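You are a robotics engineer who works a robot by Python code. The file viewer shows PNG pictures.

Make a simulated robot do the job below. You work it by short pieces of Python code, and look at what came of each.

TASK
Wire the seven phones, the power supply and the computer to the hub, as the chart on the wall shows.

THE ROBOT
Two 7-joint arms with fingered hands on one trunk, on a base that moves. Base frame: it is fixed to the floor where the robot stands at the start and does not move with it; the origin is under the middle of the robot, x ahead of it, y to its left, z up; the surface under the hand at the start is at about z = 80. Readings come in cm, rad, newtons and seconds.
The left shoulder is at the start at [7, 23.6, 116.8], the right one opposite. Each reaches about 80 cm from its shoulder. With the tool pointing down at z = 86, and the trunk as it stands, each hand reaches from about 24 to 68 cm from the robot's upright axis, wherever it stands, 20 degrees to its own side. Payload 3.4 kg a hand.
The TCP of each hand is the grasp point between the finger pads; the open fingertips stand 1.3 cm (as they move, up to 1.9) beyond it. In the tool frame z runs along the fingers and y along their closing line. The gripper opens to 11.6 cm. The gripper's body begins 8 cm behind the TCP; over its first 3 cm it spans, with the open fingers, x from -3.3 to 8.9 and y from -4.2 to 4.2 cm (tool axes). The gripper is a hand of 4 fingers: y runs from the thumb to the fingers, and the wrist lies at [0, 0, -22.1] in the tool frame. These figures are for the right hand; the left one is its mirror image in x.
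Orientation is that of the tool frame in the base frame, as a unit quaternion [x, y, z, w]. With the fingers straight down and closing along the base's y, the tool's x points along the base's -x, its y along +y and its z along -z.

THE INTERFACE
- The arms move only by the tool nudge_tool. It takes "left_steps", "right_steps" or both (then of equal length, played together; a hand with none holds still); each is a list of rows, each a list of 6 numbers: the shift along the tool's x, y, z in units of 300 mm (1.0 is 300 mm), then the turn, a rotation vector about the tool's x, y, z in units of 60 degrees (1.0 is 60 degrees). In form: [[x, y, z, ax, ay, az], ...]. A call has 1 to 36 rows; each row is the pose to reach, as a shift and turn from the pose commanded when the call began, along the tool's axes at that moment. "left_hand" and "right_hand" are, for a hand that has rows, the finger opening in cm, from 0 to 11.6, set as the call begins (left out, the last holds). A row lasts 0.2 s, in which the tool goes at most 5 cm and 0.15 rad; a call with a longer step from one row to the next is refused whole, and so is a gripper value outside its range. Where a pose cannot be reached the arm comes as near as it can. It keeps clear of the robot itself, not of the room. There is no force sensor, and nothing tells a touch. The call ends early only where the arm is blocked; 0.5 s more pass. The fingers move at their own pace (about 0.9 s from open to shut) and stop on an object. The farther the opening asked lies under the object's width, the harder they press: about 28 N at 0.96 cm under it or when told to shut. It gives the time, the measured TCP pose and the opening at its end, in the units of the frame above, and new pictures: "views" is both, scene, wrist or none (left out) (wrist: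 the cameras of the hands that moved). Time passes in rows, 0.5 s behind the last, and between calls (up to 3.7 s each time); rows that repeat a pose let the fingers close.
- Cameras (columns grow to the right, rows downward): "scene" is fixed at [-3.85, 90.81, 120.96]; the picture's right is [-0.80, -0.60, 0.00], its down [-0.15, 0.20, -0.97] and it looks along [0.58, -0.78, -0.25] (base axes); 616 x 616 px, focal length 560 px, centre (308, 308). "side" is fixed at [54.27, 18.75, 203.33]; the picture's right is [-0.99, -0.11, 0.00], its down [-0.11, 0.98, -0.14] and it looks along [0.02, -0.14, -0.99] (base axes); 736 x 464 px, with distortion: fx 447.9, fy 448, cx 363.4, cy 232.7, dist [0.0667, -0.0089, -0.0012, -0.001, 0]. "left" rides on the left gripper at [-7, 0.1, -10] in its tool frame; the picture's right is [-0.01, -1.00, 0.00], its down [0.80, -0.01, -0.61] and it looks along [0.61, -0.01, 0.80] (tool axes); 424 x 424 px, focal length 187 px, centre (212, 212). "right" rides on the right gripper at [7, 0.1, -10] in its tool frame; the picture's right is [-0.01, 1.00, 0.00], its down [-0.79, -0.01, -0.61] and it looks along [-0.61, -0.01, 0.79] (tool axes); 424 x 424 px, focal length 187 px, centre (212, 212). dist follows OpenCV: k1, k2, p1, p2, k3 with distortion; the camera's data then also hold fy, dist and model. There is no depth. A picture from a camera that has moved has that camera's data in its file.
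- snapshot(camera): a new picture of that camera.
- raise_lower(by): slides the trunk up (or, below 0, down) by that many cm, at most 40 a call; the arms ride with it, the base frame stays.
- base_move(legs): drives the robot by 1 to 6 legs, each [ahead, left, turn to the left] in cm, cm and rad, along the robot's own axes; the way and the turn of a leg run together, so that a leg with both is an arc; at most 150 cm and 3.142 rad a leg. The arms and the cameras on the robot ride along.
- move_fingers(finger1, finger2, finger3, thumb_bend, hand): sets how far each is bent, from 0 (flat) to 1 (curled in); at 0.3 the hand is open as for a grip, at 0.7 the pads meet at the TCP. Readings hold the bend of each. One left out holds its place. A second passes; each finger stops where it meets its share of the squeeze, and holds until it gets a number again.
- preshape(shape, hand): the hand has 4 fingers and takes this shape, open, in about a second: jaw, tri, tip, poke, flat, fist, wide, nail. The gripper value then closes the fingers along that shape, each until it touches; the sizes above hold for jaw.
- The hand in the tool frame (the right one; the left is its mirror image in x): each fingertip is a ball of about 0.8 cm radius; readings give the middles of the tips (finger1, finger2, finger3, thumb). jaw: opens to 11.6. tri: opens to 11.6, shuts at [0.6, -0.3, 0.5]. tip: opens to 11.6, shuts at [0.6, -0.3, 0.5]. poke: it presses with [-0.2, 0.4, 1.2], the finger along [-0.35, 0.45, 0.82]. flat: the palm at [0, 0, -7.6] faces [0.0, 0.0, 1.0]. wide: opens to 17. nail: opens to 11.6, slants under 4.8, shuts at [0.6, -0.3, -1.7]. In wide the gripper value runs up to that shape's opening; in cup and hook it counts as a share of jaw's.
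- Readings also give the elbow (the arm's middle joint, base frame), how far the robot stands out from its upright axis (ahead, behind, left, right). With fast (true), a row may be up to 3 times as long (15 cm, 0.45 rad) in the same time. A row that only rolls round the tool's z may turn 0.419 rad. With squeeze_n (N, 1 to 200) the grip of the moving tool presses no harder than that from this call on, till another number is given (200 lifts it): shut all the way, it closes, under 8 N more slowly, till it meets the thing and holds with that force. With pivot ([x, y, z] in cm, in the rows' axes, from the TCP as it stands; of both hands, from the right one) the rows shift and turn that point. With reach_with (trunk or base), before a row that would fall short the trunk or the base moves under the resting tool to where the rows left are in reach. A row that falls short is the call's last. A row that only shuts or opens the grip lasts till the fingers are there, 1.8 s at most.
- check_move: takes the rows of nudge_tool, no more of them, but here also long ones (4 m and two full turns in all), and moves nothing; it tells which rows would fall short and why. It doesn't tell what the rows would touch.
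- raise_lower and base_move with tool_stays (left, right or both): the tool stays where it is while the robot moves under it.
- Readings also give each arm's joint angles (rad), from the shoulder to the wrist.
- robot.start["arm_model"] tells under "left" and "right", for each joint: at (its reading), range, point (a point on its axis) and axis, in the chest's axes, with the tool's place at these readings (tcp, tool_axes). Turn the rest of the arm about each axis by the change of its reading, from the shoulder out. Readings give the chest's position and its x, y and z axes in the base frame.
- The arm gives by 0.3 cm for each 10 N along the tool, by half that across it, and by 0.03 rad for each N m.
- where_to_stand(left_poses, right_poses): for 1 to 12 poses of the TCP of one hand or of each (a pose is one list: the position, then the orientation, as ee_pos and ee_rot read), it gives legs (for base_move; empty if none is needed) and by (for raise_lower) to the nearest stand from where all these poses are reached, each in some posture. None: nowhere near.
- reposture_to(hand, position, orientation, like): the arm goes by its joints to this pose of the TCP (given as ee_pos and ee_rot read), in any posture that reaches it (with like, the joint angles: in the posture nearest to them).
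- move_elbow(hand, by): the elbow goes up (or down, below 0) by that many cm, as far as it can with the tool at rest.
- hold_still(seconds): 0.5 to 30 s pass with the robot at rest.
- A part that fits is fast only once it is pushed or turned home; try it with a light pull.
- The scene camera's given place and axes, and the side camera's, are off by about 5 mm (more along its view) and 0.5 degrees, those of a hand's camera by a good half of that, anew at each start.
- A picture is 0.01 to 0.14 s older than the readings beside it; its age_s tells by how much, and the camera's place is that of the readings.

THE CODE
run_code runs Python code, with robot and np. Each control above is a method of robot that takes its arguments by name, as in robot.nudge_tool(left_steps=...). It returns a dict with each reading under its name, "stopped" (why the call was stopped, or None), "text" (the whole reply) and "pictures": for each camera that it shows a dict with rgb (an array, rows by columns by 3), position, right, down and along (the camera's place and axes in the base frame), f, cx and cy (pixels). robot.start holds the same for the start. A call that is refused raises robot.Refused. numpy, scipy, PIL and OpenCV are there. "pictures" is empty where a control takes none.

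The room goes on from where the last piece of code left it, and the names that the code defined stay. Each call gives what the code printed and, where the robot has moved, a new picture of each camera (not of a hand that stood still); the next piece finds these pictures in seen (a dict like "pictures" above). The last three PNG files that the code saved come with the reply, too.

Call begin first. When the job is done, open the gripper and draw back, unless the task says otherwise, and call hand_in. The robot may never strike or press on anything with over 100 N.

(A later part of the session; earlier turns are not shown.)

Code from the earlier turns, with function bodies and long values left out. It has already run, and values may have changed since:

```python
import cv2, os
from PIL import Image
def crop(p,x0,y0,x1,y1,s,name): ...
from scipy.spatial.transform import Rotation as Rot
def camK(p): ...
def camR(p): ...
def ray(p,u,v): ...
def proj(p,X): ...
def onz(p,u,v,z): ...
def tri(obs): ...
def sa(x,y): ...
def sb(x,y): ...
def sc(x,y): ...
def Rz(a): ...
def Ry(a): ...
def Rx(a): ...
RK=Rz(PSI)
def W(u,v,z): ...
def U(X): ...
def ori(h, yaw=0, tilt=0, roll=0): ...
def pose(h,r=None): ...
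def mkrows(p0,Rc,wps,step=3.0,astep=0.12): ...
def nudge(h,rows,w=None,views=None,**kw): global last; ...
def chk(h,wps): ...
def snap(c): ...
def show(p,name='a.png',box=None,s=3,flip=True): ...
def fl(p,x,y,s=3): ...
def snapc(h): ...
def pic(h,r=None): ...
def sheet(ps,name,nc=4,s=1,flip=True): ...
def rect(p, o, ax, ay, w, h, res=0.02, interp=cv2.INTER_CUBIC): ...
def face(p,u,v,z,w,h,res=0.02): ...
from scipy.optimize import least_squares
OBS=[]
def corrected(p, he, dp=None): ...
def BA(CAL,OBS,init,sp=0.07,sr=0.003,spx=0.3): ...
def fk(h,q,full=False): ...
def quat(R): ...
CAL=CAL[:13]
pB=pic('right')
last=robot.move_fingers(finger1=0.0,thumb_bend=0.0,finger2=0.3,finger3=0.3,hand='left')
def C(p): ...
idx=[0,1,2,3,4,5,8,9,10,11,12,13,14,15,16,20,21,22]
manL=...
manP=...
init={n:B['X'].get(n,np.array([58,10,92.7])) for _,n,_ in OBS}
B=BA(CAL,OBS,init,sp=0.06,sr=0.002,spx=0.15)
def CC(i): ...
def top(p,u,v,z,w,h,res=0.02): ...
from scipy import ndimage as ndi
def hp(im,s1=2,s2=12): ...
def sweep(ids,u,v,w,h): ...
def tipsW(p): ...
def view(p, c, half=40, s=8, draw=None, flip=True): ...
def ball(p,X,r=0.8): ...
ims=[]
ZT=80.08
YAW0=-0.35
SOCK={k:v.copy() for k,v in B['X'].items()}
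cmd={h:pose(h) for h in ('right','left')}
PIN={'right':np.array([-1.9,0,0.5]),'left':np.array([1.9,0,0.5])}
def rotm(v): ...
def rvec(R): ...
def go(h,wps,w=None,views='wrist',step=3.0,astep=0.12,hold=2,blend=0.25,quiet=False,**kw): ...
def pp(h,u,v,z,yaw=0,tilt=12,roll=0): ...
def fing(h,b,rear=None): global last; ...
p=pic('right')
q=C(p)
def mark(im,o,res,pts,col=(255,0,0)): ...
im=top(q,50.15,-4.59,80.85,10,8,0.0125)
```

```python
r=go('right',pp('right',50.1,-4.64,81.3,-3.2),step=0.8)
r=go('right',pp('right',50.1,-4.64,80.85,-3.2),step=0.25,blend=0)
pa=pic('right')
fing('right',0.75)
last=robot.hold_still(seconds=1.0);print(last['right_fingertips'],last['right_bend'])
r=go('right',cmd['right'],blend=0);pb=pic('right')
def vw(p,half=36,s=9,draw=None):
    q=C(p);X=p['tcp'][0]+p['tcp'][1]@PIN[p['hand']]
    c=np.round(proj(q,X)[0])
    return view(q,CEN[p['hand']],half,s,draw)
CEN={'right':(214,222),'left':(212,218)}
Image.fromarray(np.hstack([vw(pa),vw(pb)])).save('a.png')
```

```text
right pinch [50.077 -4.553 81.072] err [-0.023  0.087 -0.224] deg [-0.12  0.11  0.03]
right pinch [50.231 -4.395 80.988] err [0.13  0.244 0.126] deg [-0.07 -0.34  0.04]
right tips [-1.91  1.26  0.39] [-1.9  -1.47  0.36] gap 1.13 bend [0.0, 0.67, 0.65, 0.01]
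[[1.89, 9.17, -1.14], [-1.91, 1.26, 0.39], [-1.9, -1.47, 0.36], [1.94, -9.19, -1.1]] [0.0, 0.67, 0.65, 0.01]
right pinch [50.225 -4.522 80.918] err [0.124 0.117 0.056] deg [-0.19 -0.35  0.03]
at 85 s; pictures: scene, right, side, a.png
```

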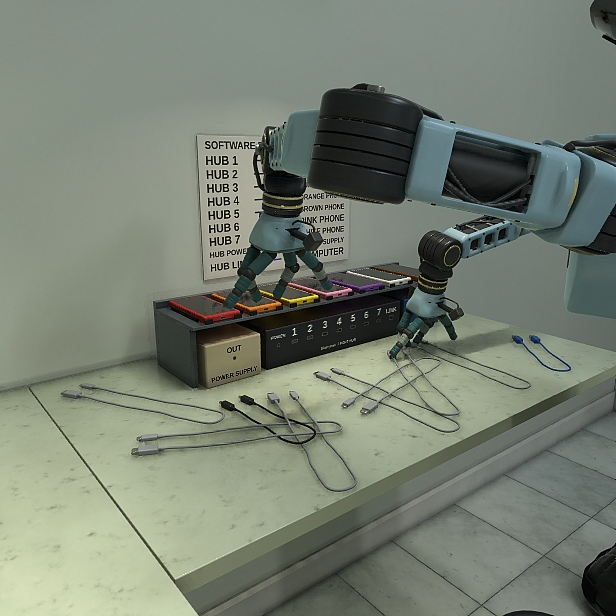

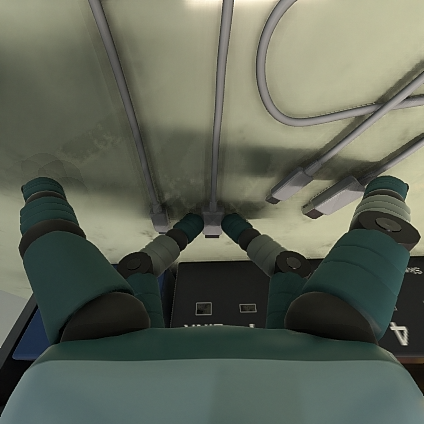

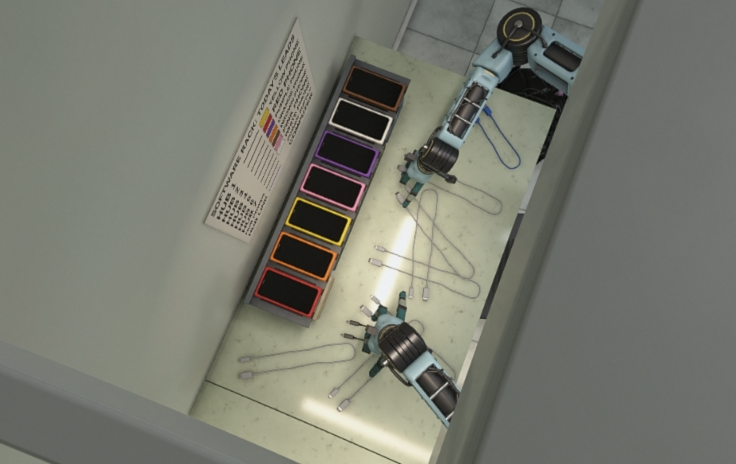

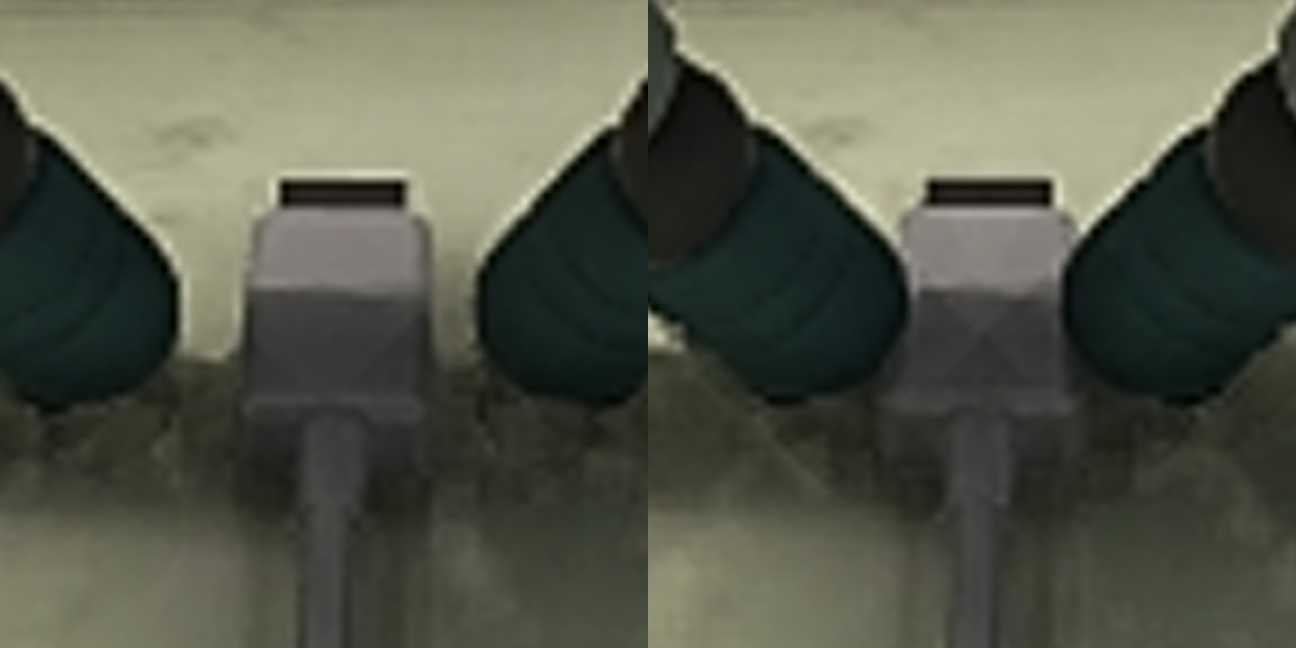

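```python
r=go('right',pp('right',50.1,-4.64,85,-3.2),step=0.8);pc=pic('right')
print(r['right_fingertips'])
Image.fromarray(np.hstack([vw(pb),vw(pc)])).save('a.png')
```

```text
right pinch [50.11  -4.599 84.744] err [ 0.01   0.044 -0.264] deg [-0.08 -0.23 -0.07]
[[1.89, 9.17, -1.14], [-1.91, 1.26, 0.39], [-1.9, -1.47, 0.36], [1.94, -9.19, -1.1]]
at 87 s; pictures: scene, right, side, a.png
```

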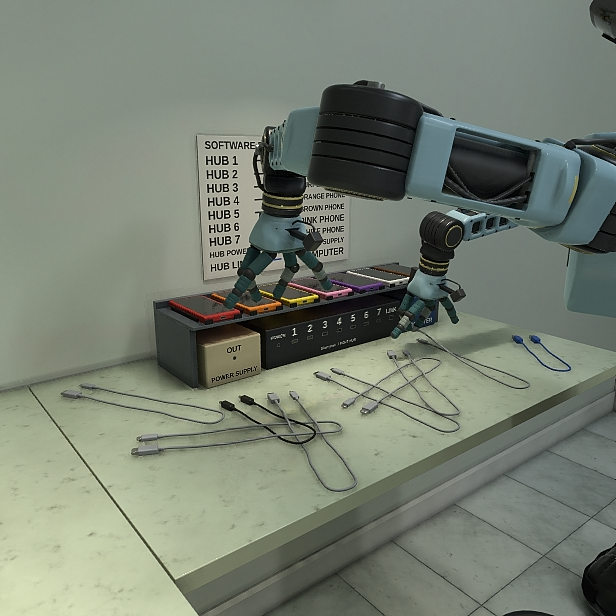

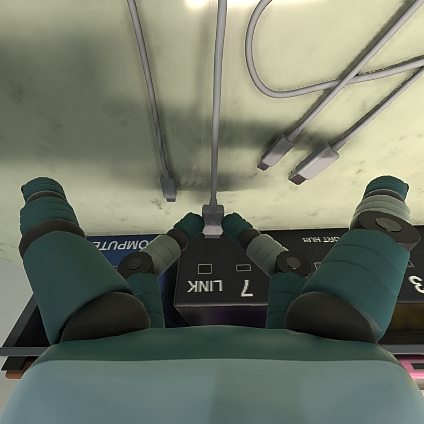

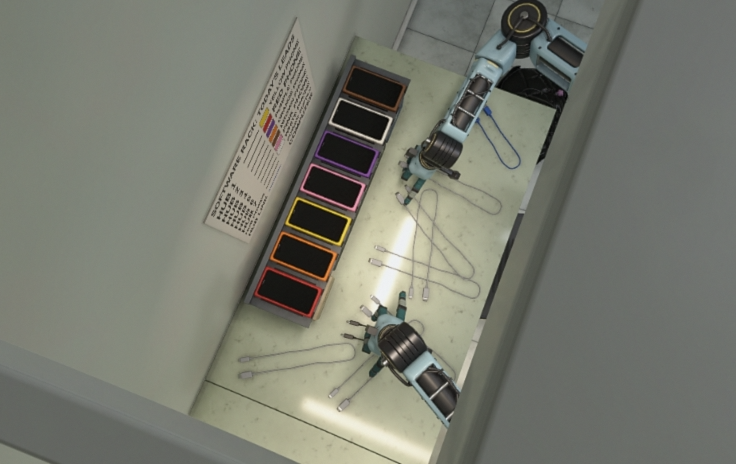

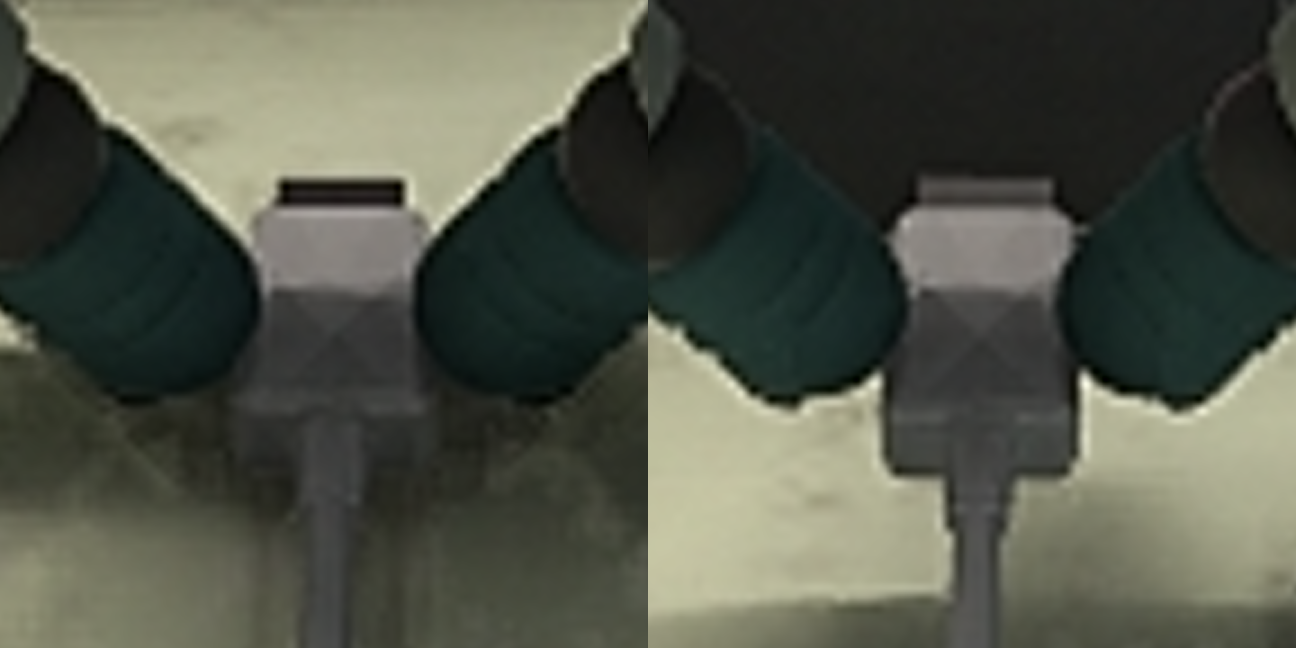

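```python
DIM={'A':dict(L=2.7,W=1.55,H=0.8,Ls=0.88,Ws=1.2,Hs=0.45,r=0.12,rs=0.02),
     'C':dict(L=2.3,W=1.15,H=0.65,Ls=0.65,Ws=0.82,Hs=0.26,r=0.12,rs=0.02)}
def box_sil(cam,lo,hi,r,ds=0.12):
    # cam in plug frame; returns edge ids of silhouette
    out=[]
    for a in range(3):
        b,c=[k for k in range(3) if k!=a]
        for sb_ in (-1,1):
            for sc_ in (-1,1):
                fb=(cam[b]-(hi[b]-r))>0 if sb_>0 else (cam[b]-(lo[b]+r))<0
                fc=(cam[c]-(hi[c]-r))>0 if sc_>0 else (cam[c]-(lo[c]+r))<0
                if fb!=fc:
                    n=max(2,int((hi[a]-lo[a]-2*r-0.16)/ds)+1)
                    m=(r+0.08)/(hi[a]-lo[a])
                    for t in np.linspace(m,1-m,n): out.append((a,b,c,sb_,sc_,t))
    return out
def boxes(d): return [(np.array([-d['L'],-d['W']/2,-d['H']/2]),np.array([0,d['W']/2,d['H']/2]),d['r']),(np.array([0,-d['Ws']/2,-d['Hs']/2]),np.array([d['Ls'],d['Ws']/2,d['Hs']/2]),d['rs'])]
def edge_pts(cam,d,ids):
    bx=boxes(d);P_=np.zeros((len(ids),3));T=np.zeros_like(P_);N=np.zeros_like(P_);rr=np.zeros(len(ids))
    for j,(k,(a,b,c,s1,s2,t)) in enumerate(ids):
        lo,hi,r=bx[k];P_[j,a]=lo[a]+t*(hi[a]-lo[a]);P_[j,b]=hi[b]-r if s1>0 else lo[b]+r;P_[j,c]=hi[c]-r if s2>0 else lo[c]+r
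        T[j,a]=1;N[j,b]=s1;N[j,c]=s2;rr[j]=r
    n=np.cross(T,P_-cam);n/=np.linalg.norm(n,axis=1)[:,None];n*=np.sign((n*N).sum(1))[:,None]
    return P_+n*rr[:,None],n
def hits(cam,P_,lo,hi):
    D_=P_-cam;t1=(lo-cam)/(D_+1e-12);t2=(hi-cam)/(D_+1e-12)
    tn=np.minimum(t1,t2).max(1);tf=np.maximum(t1,t2).min(1)
    return tn<tf,tn
def vis_ids(q,o,R,d):
    cam=R.T@(q['position']-o);bx=boxes(d)
    ids=[(k,e) for k in (0,1) for e in box_sil(cam,*bx[k])]
    P_,n=edge_pts(cam,d,ids);k=np.array([i[0] for i in ids]);keep=np.ones(len(ids),bool)
    h,tn=hits(cam,P_,bx[0][0]-0.03,bx[0][1]+0.03);keep&=~((k==1)&h)
    h,tn=hits(cam,P_,np.array([-d['L']-3,-.36,-.4]),np.array([-d['L'],.36,.3]));keep&=~h
    return [i for i,kk in zip(ids,keep) if kk]
def teal(q):
    if 'teal' not in q:
        a=ndi.gaussian_filter(q['rgb'].astype(float),(0.7,0.7,0));m=((a[...,1]+a[...,2])/2+3>1.33*(a[...,0]+3))&(a[...,1]>0.85*a[...,2])
        q['teal']=ndi.binary_dilation(m,iterations=1)
    return q['teal']
def find_edges(q,o,R,d,rng=2.0):
    ids=vis_ids(q,o,R,d);cam=R.T@(q['position']-o)
    P_,n=edge_pts(cam,d,ids);uv=proj(q,o+P_@R.T)
    T=np.array([np.eye(3)[i[1][0]] for i in ids]);tv=proj(q,o+(P_+0.01*T)@R.T)-uv;tv/=np.linalg.norm(tv,axis=1)[:,None]
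    nv=np.stack([-tv[:,1],tv[:,0]],1);nv*=np.sign(((proj(q,o+(P_+0.01*n)@R.T)-uv)*nv).sum(1))[:,None]
    s=np.arange(-rng-0.5,rng+0.501,0.1);S_=uv[:,None]+s[None,:,None]*nv[:,None]
    im=q['rgb'].astype(np.float32)
    prof=0
    for a in (-0.6,0,0.6):
        Z=(S_+a*tv[:,None]-0.5).astype(np.float32);prof=prof+cv2.remap(im,Z[...,0],Z[...,1],cv2.INTER_CUBIC)/3
    g=np.linalg.norm(prof[:,10:]-prof[:,:-10],axis=2);ss=s[5:-5]
    g=ndi.gaussian_filter1d(g,2.5,axis=1,mode='nearest')
    j=(g*np.exp(-0.5*(ss/(rng*0.9))**2)).argmax(1)
    for _ in range(6):
        jj=np.clip(j,1,len(ss)-2);ar=np.arange(len(j));j=np.where(g[ar,jj+1]>g[ar,jj],jj+1,np.where(g[ar,jj-1]>g[ar,jj],jj-1,jj))
    gm=g[np.arange(len(j)),j];E=uv+ss[j][:,None]*nv
    tm=teal(q);ii=np.clip((uv+nv).astype(int),0,423);i2=np.clip(uv.astype(int),0,423)
    ok=(j>1)&(j<len(ss)-2)&(gm>10)&~tm[ii[:,1],ii[:,0]]&~tm[i2[:,1],i2[:,0]]&(uv.min(1)>4)&(uv.max(1)<420)
    return [i for i,k in zip(ids,ok) if k],E[ok],nv[ok],np.minimum(1,gm[ok]/40)
def edge_res(q,o,R,d,ed):
    ids,E,nv,w=ed
    if not ids: return np.zeros(0)
    P_,_=edge_pts(R.T@(q['position']-o),d,ids)
    return ((proj(q,o+P_@R.T)-E)*nv).sum(1)*w
def sil_draw(q,o,R,d,col=(255,0,0)):
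    cam=R.T@(q['position']-o);ids=vis_ids(q,o,R,d);P_,_=edge_pts(cam,d,ids);uv=proj(q,o+P_@R.T)
    return [(np.array([a-0.06,a+0.06]),col) for a in uv]
def flat(u,v,yaw,d,dz=0): return W(u,v,ZT+d['H']/2+dz),RK@Rz(np.radians(yaw))
def fit_dims(kind,plugs,views,keys=('L','W','H','Ls','Ws','Hs'),it=4):
    d=dict(DIM[kind]);x=np.concatenate([[d[k] for k in keys],[0],np.ravel(plugs)]);x0=x.copy();nk=len(keys)
    def un(x):
        dd=dict(d);dd.update(zip(keys,x[:nk]));return dd,[flat(*a,dd,x[nk]) for a in x[nk+1:].reshape(-1,3)]
    for rng in [2.5,2,1.5,1.2][:it]:
        dd,ps=un(x);eds=[[find_edges(q,o,R,dd,rng) for q in vs] for (o,R),vs in zip(ps,views)]
        def f(x):
            dd,ps=un(x)
            return np.concatenate([edge_res(q,o,R,dd,e)/0.3 for (o,R),vs,es in zip(ps,views,eds) for q,e in zip(vs,es)]+[(x-x0)[:nk+1]/0.15])
        s=least_squares(f,x,loss='cauchy',f_scale=1.0,diff_step=None);x=s.x
    dd,ps=un(x);print(kind,{k:round(float(v),3) for k,v in dd.items()},'dz',x[nk].round(3),x[nk+1:].reshape(-1,3),'med',np.median(abs(s.fun))*0.3)
    return dd,ps
V=[CC(i) for i in (0,1,2,3,4,5,8)]
dA,psA=fit_dims('A',[(51.72,-4.7,-3.2),(48.7,2.0,-33)],[V,V])
dC,psC=fit_dims('C',[(51.15,-8.62,-3),(47.9,-0.25,-28)],[V,V])
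ims=[[view(q,proj(q,o-R[:,0]*0.8)[0],24,5,sil_draw(q,o,R,d)) for q in V] for d,ps in ((dA,psA),(dC,psC)) for o,R in ps]
Image.fromarray(np.vstack([np.hstack(a) for a in ims])).save('a.png')
```

```text
A {'L': 2.71, 'W': 1.549, 'H': 0.847, 'Ls': 0.859, 'Ws': 1.192, 'Hs': 0.435, 'r': 0.12, 'rs': 0.02} dz 0.021 [[ 51.623  -4.739  -5.493]
 [ 48.552   1.821 -34.544]] med 0.1669171062997052
C {'L': 2.259, 'W': 1.049, 'H': 0.828, 'Ls': 0.744, 'Ws': 0.803, 'Hs': 0.206, 'r': 0.12, 'rs': 0.02} dz -0.046 [[ 51.172  -8.724  -5.286]
 [ 47.97   -0.25  -34.266]] med 0.1994432670040238
at 87 s; pictures: a.png
```

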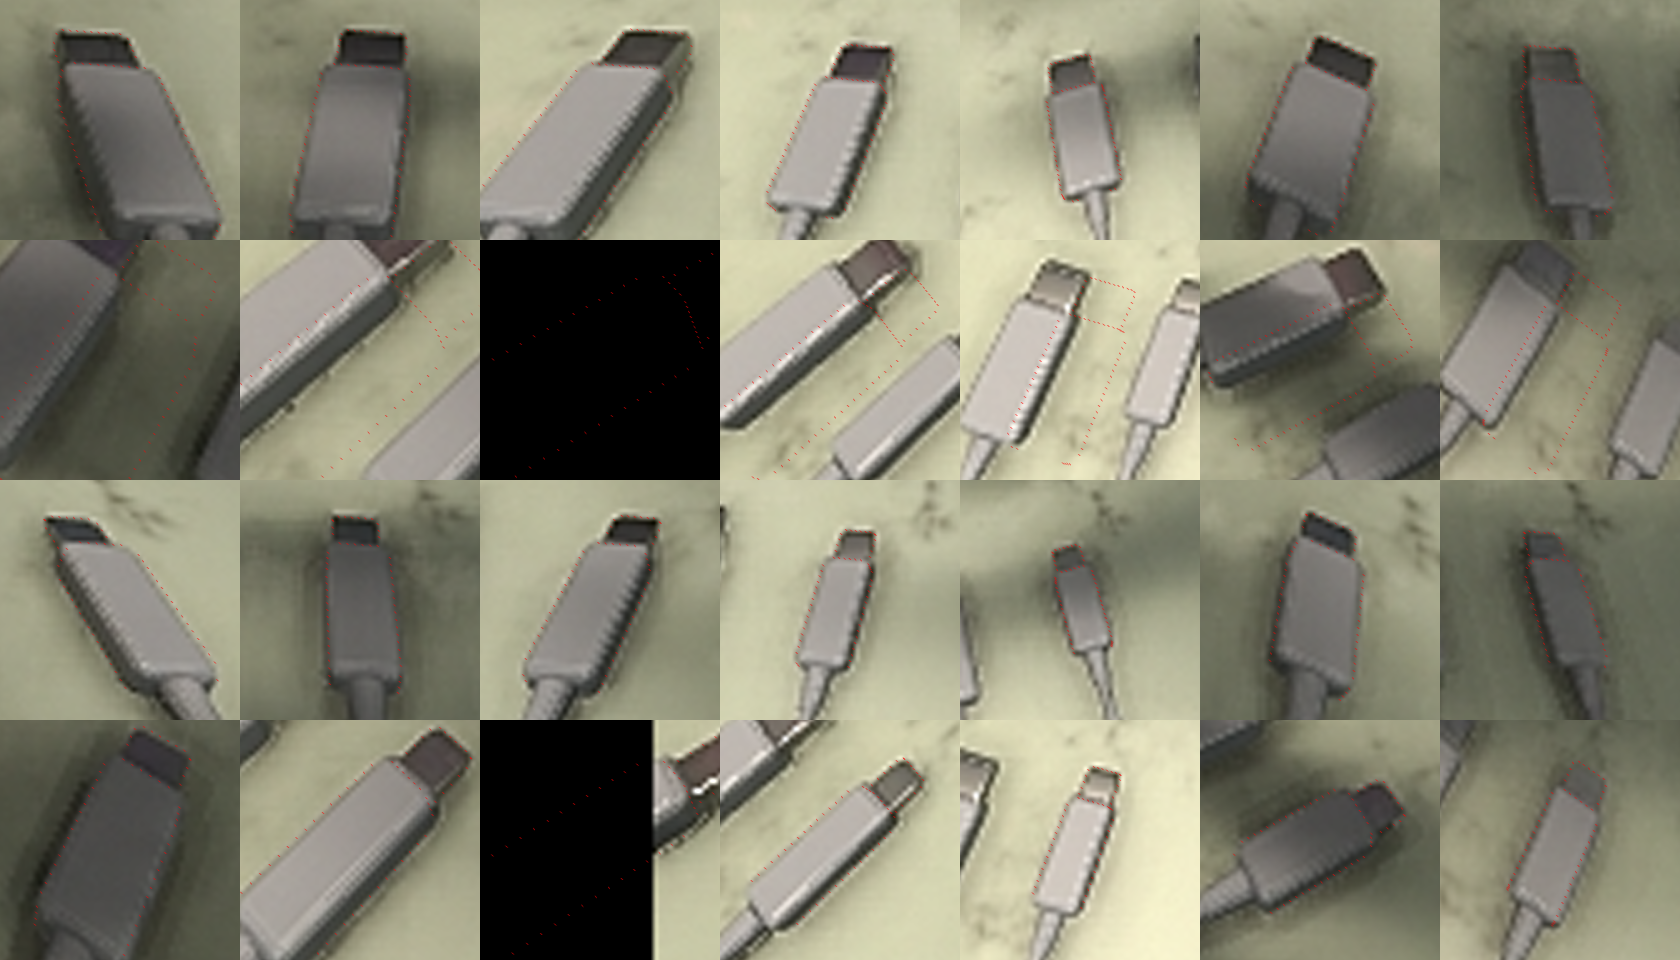

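```python
DIM['C']['H']=0.8
V2=[CC(i) for i in (0,1,4,5,6,7,8,9)]
dA,psA=fit_dims('A',[(51.62,-4.74,-5.4),(49.2,2.85,-34)],[V,V2],keys=('L','W','H','Ls','Ws','Hs','r'))
dC,psC=fit_dims('C',[(51.17,-8.72,-5.3),(47.97,-0.25,-34)],[V,V2],keys=('L','W','H','Ls','Ws','Hs','r'))
DIM['A']=dict(dA);DIM['C']=dict(dC)
def toolcam(p):
    # camera expressed in the tool frame (noise free)
    q=dict(p);m=MOUNT[p['hand']];q['position']=m[0];q['right'],q['down'],q['along']=m[1].T;q.pop('teal',None);return q
MOUNT={}
for h in ('right','left'):
    ps=[C(p) for p in CAL if p['hand']==h]
    t=np.array([q['tcp'][1].T@(q['position']-q['tcp'][0]) for q in ps]);Rm=Rot.from_matrix([q['tcp'][1].T@camR(q).T for q in ps])
    MOUNT[h]=(t.mean(0),Rm.mean().as_matrix());print(h,t.mean(0),t.std(0),np.degrees((Rm*Rm.mean().inv()).as_rotvec().std(0)))
def fit_hand(p,kind,o0,R0_,sig=(0.15,0.15,0.05,3,3,4),rngs=(2.5,2,1.3,1.0),dpin=1.5):
    # o0,R0_: prior plug pose in the tool frame; shifts along plug axes; turns (deg roll,pitch,yaw) about the pinch
    q=toolcam(p);d=DIM[kind];x=np.zeros(6);sg=np.array(sig,float);pv=np.array([-dpin,0,0])
    def un(x):
        R=R0_@rotm(np.radians(x[3:]));return o0+R0_@(x[:3]+pv)-R@pv,R
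    for rng in rngs:
        ed=find_edges(q,*un(x),d,rng)
        s=least_squares(lambda x:np.concatenate([edge_res(q,*un(x),d,ed)/0.45,x/sg]),x,loss='soft_l1',f_scale=1.0,x_scale=sg);x=s.x
    print('in hand: shift',x[:3].round(3),'roll,pitch,yaw',x[3:].round(1),'n',len(ed[0]),'med px',(np.median(abs(s.fun[:-6]))*.45).round(2))
    return un(x)
o,R=psA[0];t,Rt=pb['tcp'];g0=(Rt.T@(o-t),Rt.T@R);print(g0)
ims=[]
for p in (pa,pb,pc):
    g=fit_hand(p,'A',*g0);ims.append(view(toolcam(p),CEN['right'],26,10,sil_draw(toolcam(p),*g,DIM['A'])))
Image.fromarray(np.hstack(ims)).save('a.png')
```

```text
A {'L': 2.752, 'W': 1.603, 'H': 0.912, 'Ls': 0.883, 'Ws': 1.208, 'Hs': 0.358, 'r': 0.236, 'rs': 0.02} dz 0.008 [[ 51.626  -4.743  -5.278]
 [ 49.308   2.809 -35.889]] med 0.1683898520385048
C {'L': 2.289, 'W': 1.128, 'H': 0.625, 'Ls': 0.671, 'Ws': 0.808, 'Hs': 0.213, 'r': 0.084, 'rs': 0.02} dz 0.056 [[ 51.241  -8.726  -5.616]
 [ 48.014  -0.289 -34.11 ]] med 0.2017030935935808
right [ 7.163 -0.067 -9.88 ] [0.102 0.09  0.084] [0.082 0.072 0.088]
left [ -6.909   0.197 -10.211] [0.092 0.07  0.085] [0.088 0.071 0.092]
(array([-3.198, -0.142,  1.169]), array([[-0.976, -0.037, -0.214],
       [-0.037,  0.999, -0.003],
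       [ 0.214,  0.005, -0.977]]))
in hand: shift [ 0.212  0.01  -0.017] roll,pitch,yaw [-0.6  3.6  0.5] n 57 med px 0.09
in hand: shift [0.205 0.092 0.01 ] roll,pitch,yaw [-1.3  4.1 -1.4] n 31 med px 0.09
in hand: shift [ 0.076  0.042 -0.002] roll,pitch,yaw [-0.1  1.3  1.1] n 38 med px 0.3
at 87 s; pictures: a.png
```

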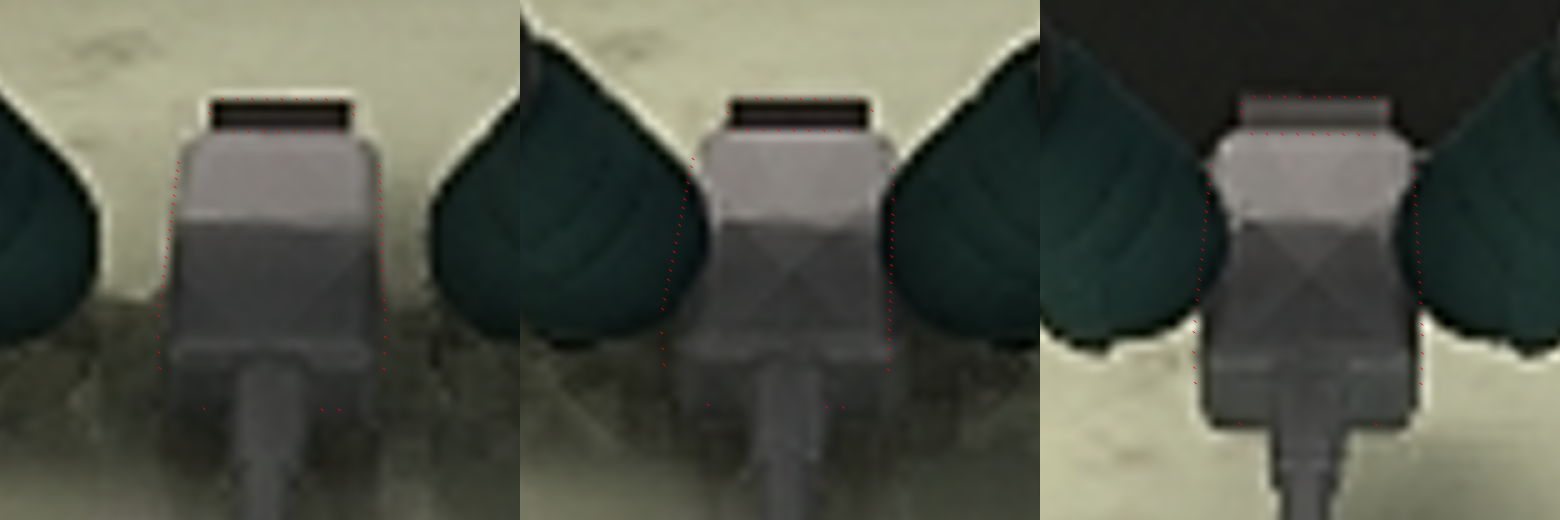

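```python
ALL=[]
_pic=pic
def pic(h,r=None):
    p=_pic(h,r);ALL.append({k:v for k,v in p.items() if k!='rgb'});return p
def fuse(p):
    # best TCP pose from the two independent readings; returns corrected camera
    q=C(p);m=MOUNT[p['hand']];t,Rt=p['tcp']
    Rc=camR(q).T@m[1].T; R=rotm(0.5*rvec(Rc@Rt.T))@Rt
    t2=q['position']-R@m[0]; t=(t+t2)/2
    return setcam(q,t,R)
def setcam(q,t,R):
    q=dict(q);m=MOUNT[q['hand']];q['tcp']=(t,R);q['position']=t+R@m[0];q['right'],q['down'],q['along']=(R@m[1]).T;return q
RS=RK@Rz(np.radians(YAW0))
def tcp_for(g,o,R): 
    Rt=R@g[1].T; return o-Rt@g[0],Rt
def at_sock(n,kind,g,gap,dv=0,dz=0,pitch=0,yaw=0):
    # gap: distance of the plug's tip from the face
    R=RS@Rz(np.radians(yaw))@Ry(np.radians(pitch))
    tip=W(*SOCK[n])+RS@np.array([-gap,dv,dz]); return tcp_for(g,tip-R[:,0]*DIM[kind]['Ls'],R)
DIM['A'].update(L=2.72,W=1.56,H=0.85,Ls=0.87,Ws=1.2,Hs=0.43,r=0.14)
g=fit_hand(pc,'A',*g0,sig=(0.2,0.15,0.04,1,1.5,4))
r=go('right',[at_sock('7','A',g,3),at_sock('7','A',g,1.5)],step=1.0);p=pic('right');q=fuse(p)
def rimdraw(q,n,w,h,col=(0,255,0)):
    c=W(*SOCK[n]);return [(proj(q,[c+RS@np.array([0,a*w/2,b*h/2]) for a,b in ((1,1),(1,-1),(-1,-1),(-1,1),(1,1))]),col)]
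Image.fromarray(np.hstack([view(q,(214,236),42,8,sil_draw(toolcam(p),*g,DIM['A'])+rimdraw(q,'7',1.4,0.65)),cv2.resize(face(q,*SOCK['7'],4,4,0.01),(672,672))])).save('a.png')
```

```text
in hand: shift [0.018 0.033 0.005] roll,pitch,yaw [-0.   1.   1.2] n 47 med px 0.24
right pinch [53.864 -1.761 85.069] err [ 0.01   0.088 -0.157] deg [-0.19  0.08  0.01]
at 89 s; pictures: scene, right, side, a.png
```

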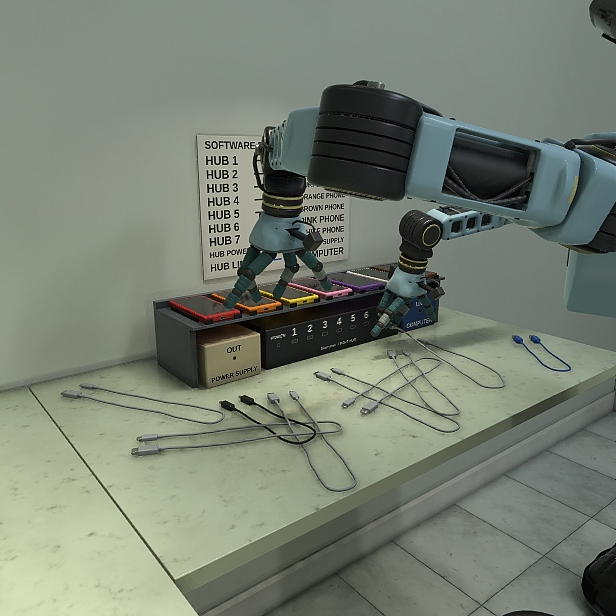

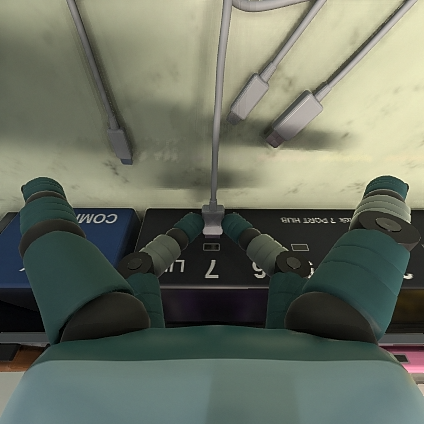

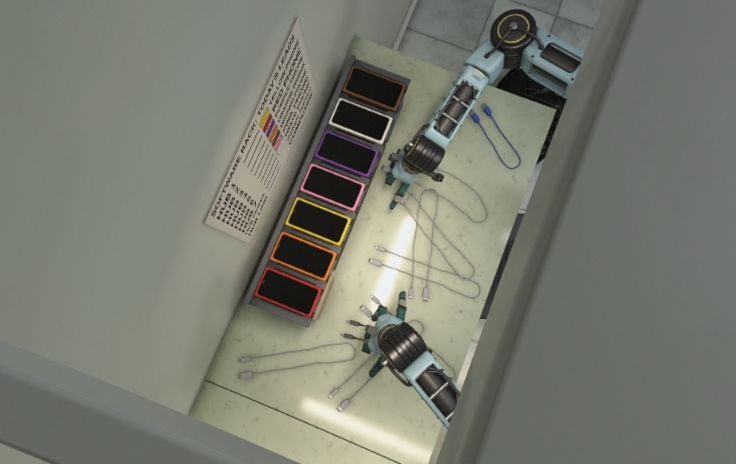

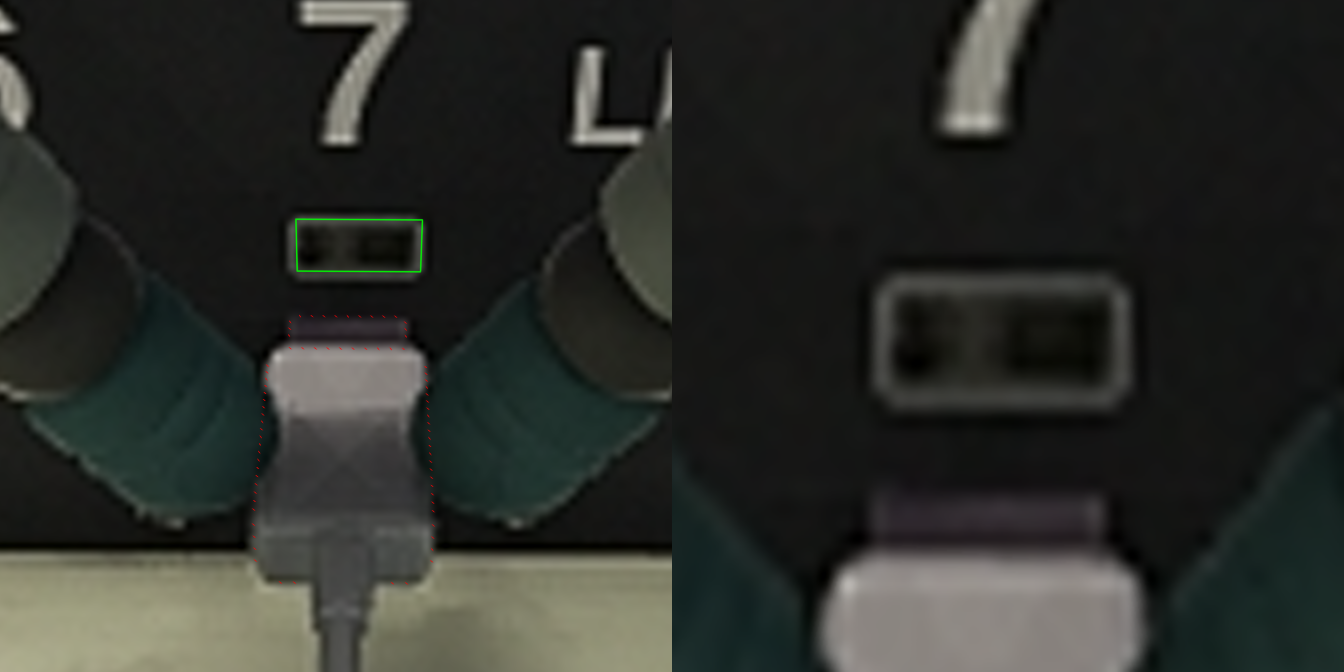

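```python
RIM={n:(1.43,0.70) for n in '1234567'}
RIM.update({n:(1.02,0.48) for n in ('red','orange','yellow','pink','purple','white','brown')})
RIM.update(L=(1.36,0.98),CL=(1.36,0.98),P=(0.62,None),OUT=(0.62,None))
def plugmask(q,o,R,d,uu,vv,m=0.1):
    cam=R.T@(q['position']-o)
    D_=np.stack([(uu-q['cx'])/q['f'],(vv-q['cy'])/q['f'],np.ones_like(uu)],1)@camR(q)@R
    out=np.zeros(len(uu),bool)
    for lo,hi,_ in boxes(d): out|=hits(cam,cam+D_,lo-m,hi+m)[0]
    return out
def rimfit(q,n,g=None,kind=None,size=False):
    c=W(*SOCK[n]);w,h=RIM[n];hh=h or w
    cs=proj(q,[c+RS@np.array([0,a*(w/2+.3),b*(hh/2+.3)]) for a in (1,-1) for b in (1,-1)])
    uu,vv=np.meshgrid(np.arange(int(cs[:,0].min()),int(cs[:,0].max())+1),np.arange(int(cs[:,1].min()),int(cs[:,1].max())+1));uu=uu.ravel();vv=vv.ravel()
    keep=np.ones(len(uu),bool)
    if g is not None:
        t,Rt=q['tcp'];keep&=~plugmask(q,t+Rt@g[0],Rt@g[1],DIM[kind],uu+.5,vv+.5,0.13)
    uu,vv=uu[keep],vv[keep];I=q['rgb'][vv,uu].astype(float)
    def yz(u,v):
        D_=np.stack([(u-q['cx'])/q['f'],(v-q['cy'])/q['f'],np.ones_like(u)],1)@camR(q)@RS;o=RS.T@(q['position']-c)
        return (o+D_*(-o[0]/D_[:,:1]))[:,1:]
    Y=yz(uu+.5,vv+.5);J=np.stack([yz(uu+1.5,vv+.5)-Y,yz(uu+.5,vv+1.5)-Y],2).mean(0);sy,sz=np.linalg.norm(J,axis=1)
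    sig=0.55 if q['hand']=='right' else 0.8
    def f(x):
        y,z=Y[:,0]-x[0],Y[:,1]-x[1];w_,h_=(x[2],x[3]) if size else (w,hh)
        if h is None:
            rr=np.hypot(y,z)+1e-9;d=(rr-w_/2)/np.hypot(y/rr*sy,z/rr*sz)
        else:
            a,b=(abs(y)-w_/2)/sy,(abs(z)-h_/2)/sz;d=np.hypot(np.maximum(a,0),np.maximum(b,0))+np.minimum(np.maximum(a,b),0)
        A=np.stack([np.exp(-d*d/2/sig**2),np.exp(-d*d/2/(2*sig)**2),1/(1+np.exp(np.clip(d/sig*1.7,-30,30))),np.ones_like(d)],1)
        return (A@np.linalg.lstsq(A,I,rcond=None)[0]-I).ravel()
    gs=np.arange(-0.24,0.25,0.04);ex=[w,hh] if size else []
    x0=min(([a,b]+ex for a in gs for b in gs),key=lambda x:(f(x)**2).sum())
    s=least_squares(f,x0,x_scale=0.05,diff_step=None);r2=1-(s.fun**2).sum()/((I-I.mean(0))**2).sum()
    return s.x,r2
def localize(p,n,g=None,kind=None):
    q=fuse(p);x,r2=rimfit(q,n,g,kind)
    c=W(*SOCK[n]);e=RS@np.array([0,x[0],x[1]]);d=c-q['position'];d/=np.linalg.norm(d);e-=d*(d@e)
    q=setcam(q,q['tcp'][0]-e,q['tcp'][1]);q['fit']=(x,r2);return q
def tip_err(q,n,g,kind):
    t,Rt=q['tcp'];R=Rt@g[1];tip=t+Rt@g[0]+R[:,0]*DIM[kind]['Ls']
    return RS.T@(tip-W(*SOCK[n])),np.degrees(rvec(RS.T@R))
print(rimfit(q,'7',g,'A',size=True),rimfit(q,'6',size=True))
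def shift(h,d,step=0.5,hold=2,**kw):
    t,R=cmd[h];return go(h,(t+RS@np.array(d,float),R),step=step,hold=hold,blend=0,quiet=True,**kw)
def look(h,n,kind,g):
    p=pic(h);q=localize(p,n,g,kind);e,a=tip_err(q,n,g,kind);e0,_=tip_err(fuse(p),n,g,kind)
    ec,_=tip_err({'tcp':cmd[h]},n,g,kind)
    print(f' tip vs {n}: seen',e.round(2),'read',e0.round(2),'cmd',ec.round(2),'ang',a.round(1),'r2',round(q['fit'][1],2));return p,q,e
def panel(p,q,n,kind,g,s=9):
    w,hh=RIM[n];c=np.array(CEN[p['hand']])+[0,8]
    return view(q,c,26,s,sil_draw(toolcam(p),*g,DIM[kind]))
p,q,e=look('right','7','A',g);ims=[]
for gap in (0.9,0.35):
    shift('right',[-gap-e[0],-e[1],-e[2]]);p,q,e=look('right','7','A',g);ims.append(panel(p,q,'7','A',g,12))
g2=fit_hand(p,'A',*g,sig=(0.2,0.15,0.04,1,1.5,4))
Image.fromarray(np.hstack(ims)).save('a.png')
```

```text
(array([ 0.036, -0.028,  1.394,  0.637]), np.float64(0.8885980285572888)) (array([ 0.465, -0.116,  1.456,  0.716]), np.float64(0.4464773406732183))
 tip vs 7: seen [-1.45  0.07 -0.21] read [-1.46  0.11 -0.24] cmd [-1.5   0.02 -0.04] ang [-0.1 -0.  -0.1] r2 0.79
 tip vs 7: seen [-1.04 -0.    0.06] read [-1.05  0.05  0.04] cmd [-0.95 -0.05  0.17] ang [-0.1 -0.1 -0. ] r2 0.86
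 tip vs 7: seen [-0.19 -0.04 -0.06] read [-0.22 -0.06 -0.11] cmd [-0.26 -0.05  0.12] ang [-0.2  0.  -0.1] r2 0.88
in hand: shift [-0.092  0.005  0.036] roll,pitch,yaw [ 0.3 -0.3 -0.2] n 36 med px 0.31
at 91 s; pictures: scene, right, side, a.png
```

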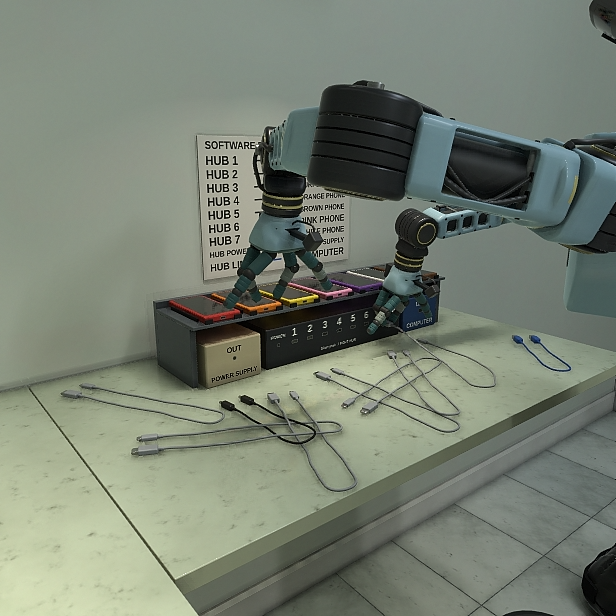

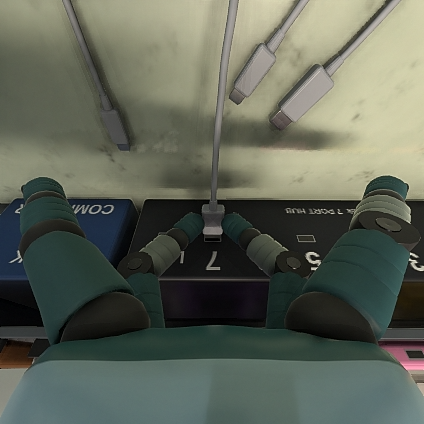

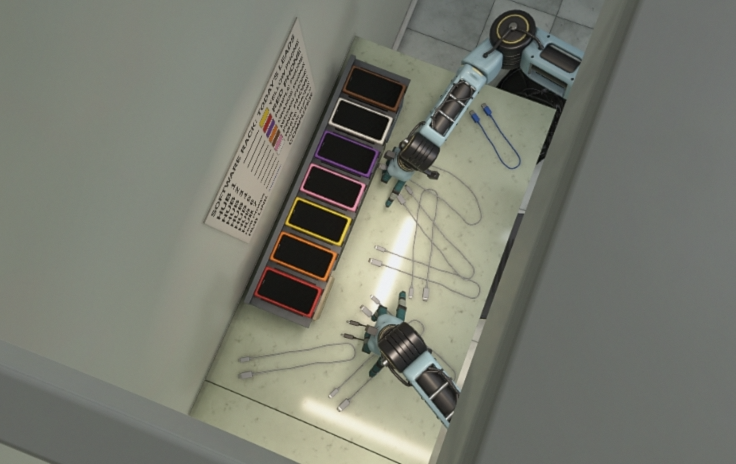

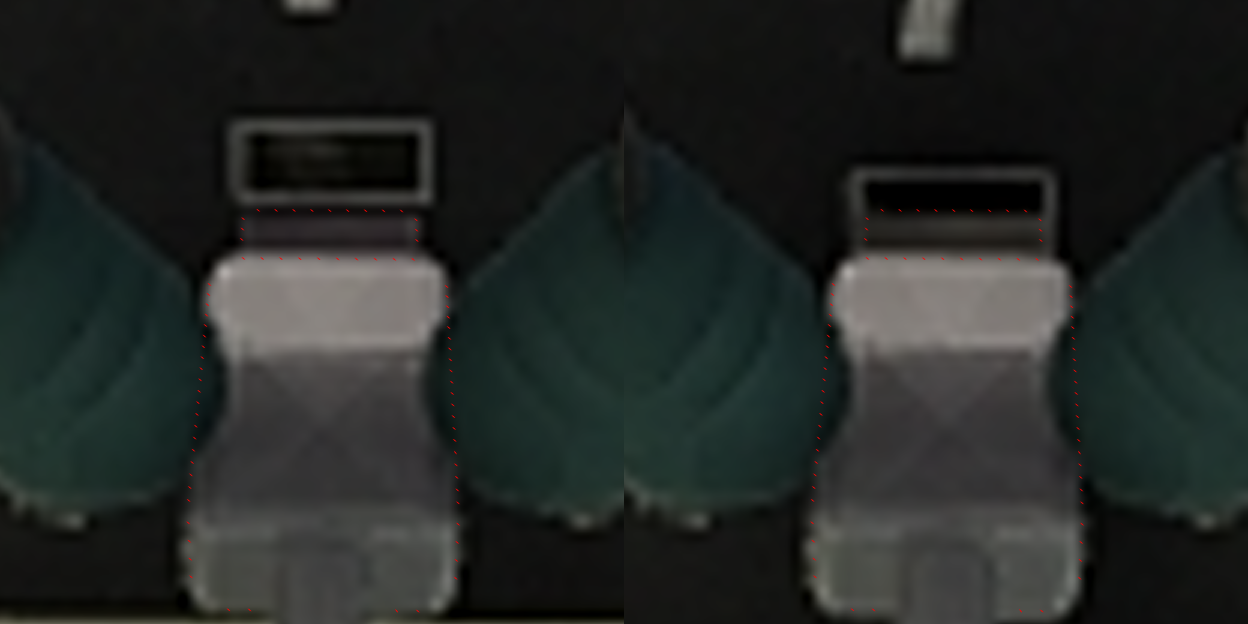

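```python
ims=[]
shift('right',[0.1,0.02,0.03]);p,q,e=look('right','7','A',g);ims.append(panel(p,q,'7','A',g))
for k in range(2):
    shift('right',[0.2,0,0]);p,q,e=look('right','7','A',g);ims.append(panel(p,q,'7','A',g))
Image.fromarray(np.hstack(ims)).save('a.png')
```

```text
tip vs 7: seen [-0.17  0.1   0.02] read [-0.17  0.1   0.02] cmd [-0.16 -0.03  0.15] ang [-0.1 -0.1 -0.1] r2 0.37
 tip vs 7: seen [0.17 0.25 0.34] read [ 0.05 -0.    0.14] cmd [ 0.04 -0.03  0.15] ang [-0.1 -0.  -0.1] r2 0.8
 tip vs 7: seen [0.22 0.14 0.33] read [ 0.12 -0.02  0.17] cmd [ 0.24 -0.03  0.15] ang [-0.1  0.  -0.1] r2 0.3
at 93 s; pictures: scene, right, side, a.png
```

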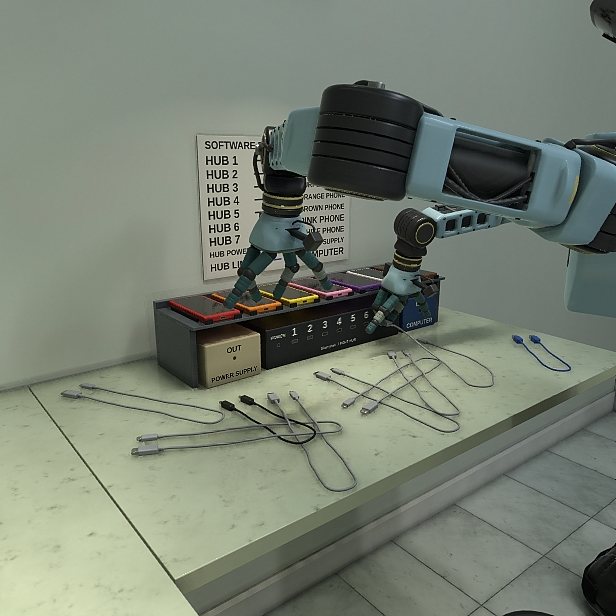

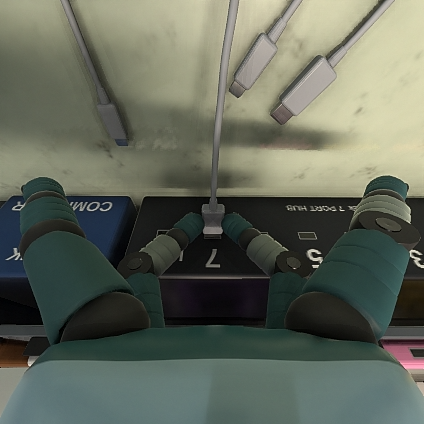

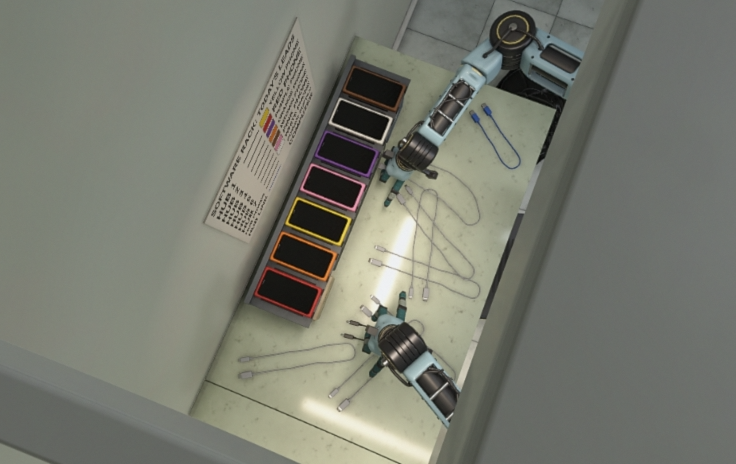

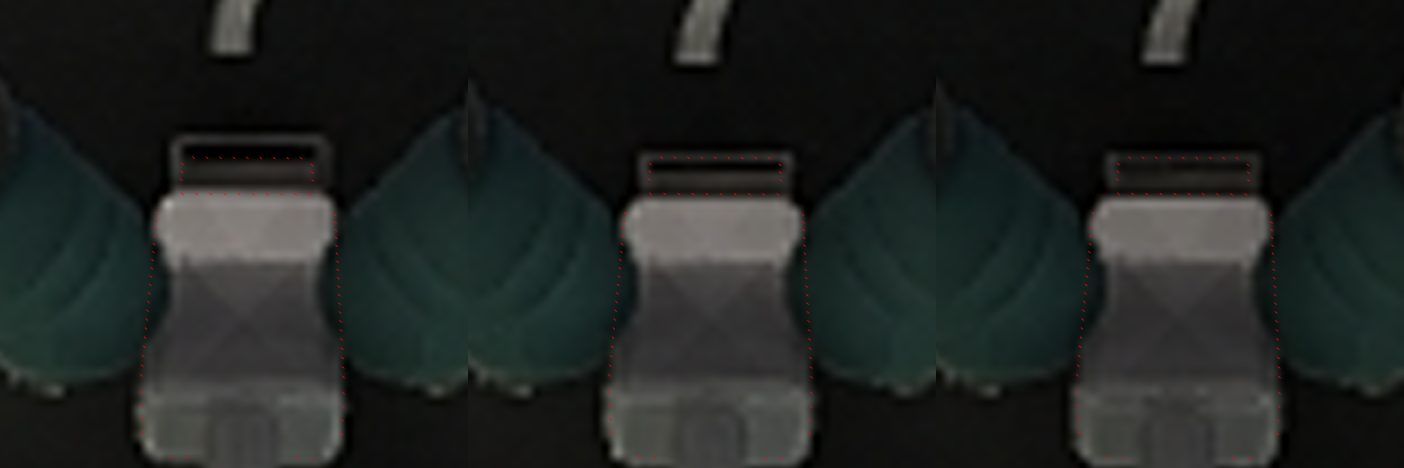

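```python
ims=[panel(p,q,'7','A',g,12)]
print(last['right_fingertips'],last['chest position'],last['right_joint angles'])
shift('right',[-0.6,0,0]);p,q,e=look('right','7','A',g);ims.append(panel(p,q,'7','A',g,12))
shift('right',[-0.9,0,0]);p,q,e=look('right','7','A',g);ims.append(panel(p,q,'7','A',g,12))
g2=fit_hand(p,'A',*g,sig=(0.2,0.15,0.04,1,4,4))
Image.fromarray(np.hstack(ims)).save('a.png')
```

```text
[[1.89, 9.17, -1.14], [-1.91, 1.26, 0.39], [-1.9, -1.47, 0.36], [1.94, -9.19, -1.1]] [0.13, -0.0, 116.62] [1.34, 0.724, -1.587, 1.77, 1.134, -1.391, -0.209]
 tip vs 7: seen [-0.43  0.17 -0.03] read [-0.37  0.05  0.06] cmd [-0.36 -0.03  0.15] ang [-0.1 -0.1  0. ] r2 0.43
 tip vs 7: seen [-1.13  0.03  0.11] read [-1.17  0.03  0.05] cmd [-1.26 -0.03  0.15] ang [-0.1 -0.1 -0. ] r2 0.71
in hand: shift [-0.042  0.005  0.006] roll,pitch,yaw [ 0.9 -2.4 -0.3] n 44 med px 0.2
at 95 s; pictures: scene, right, side, a.png
```

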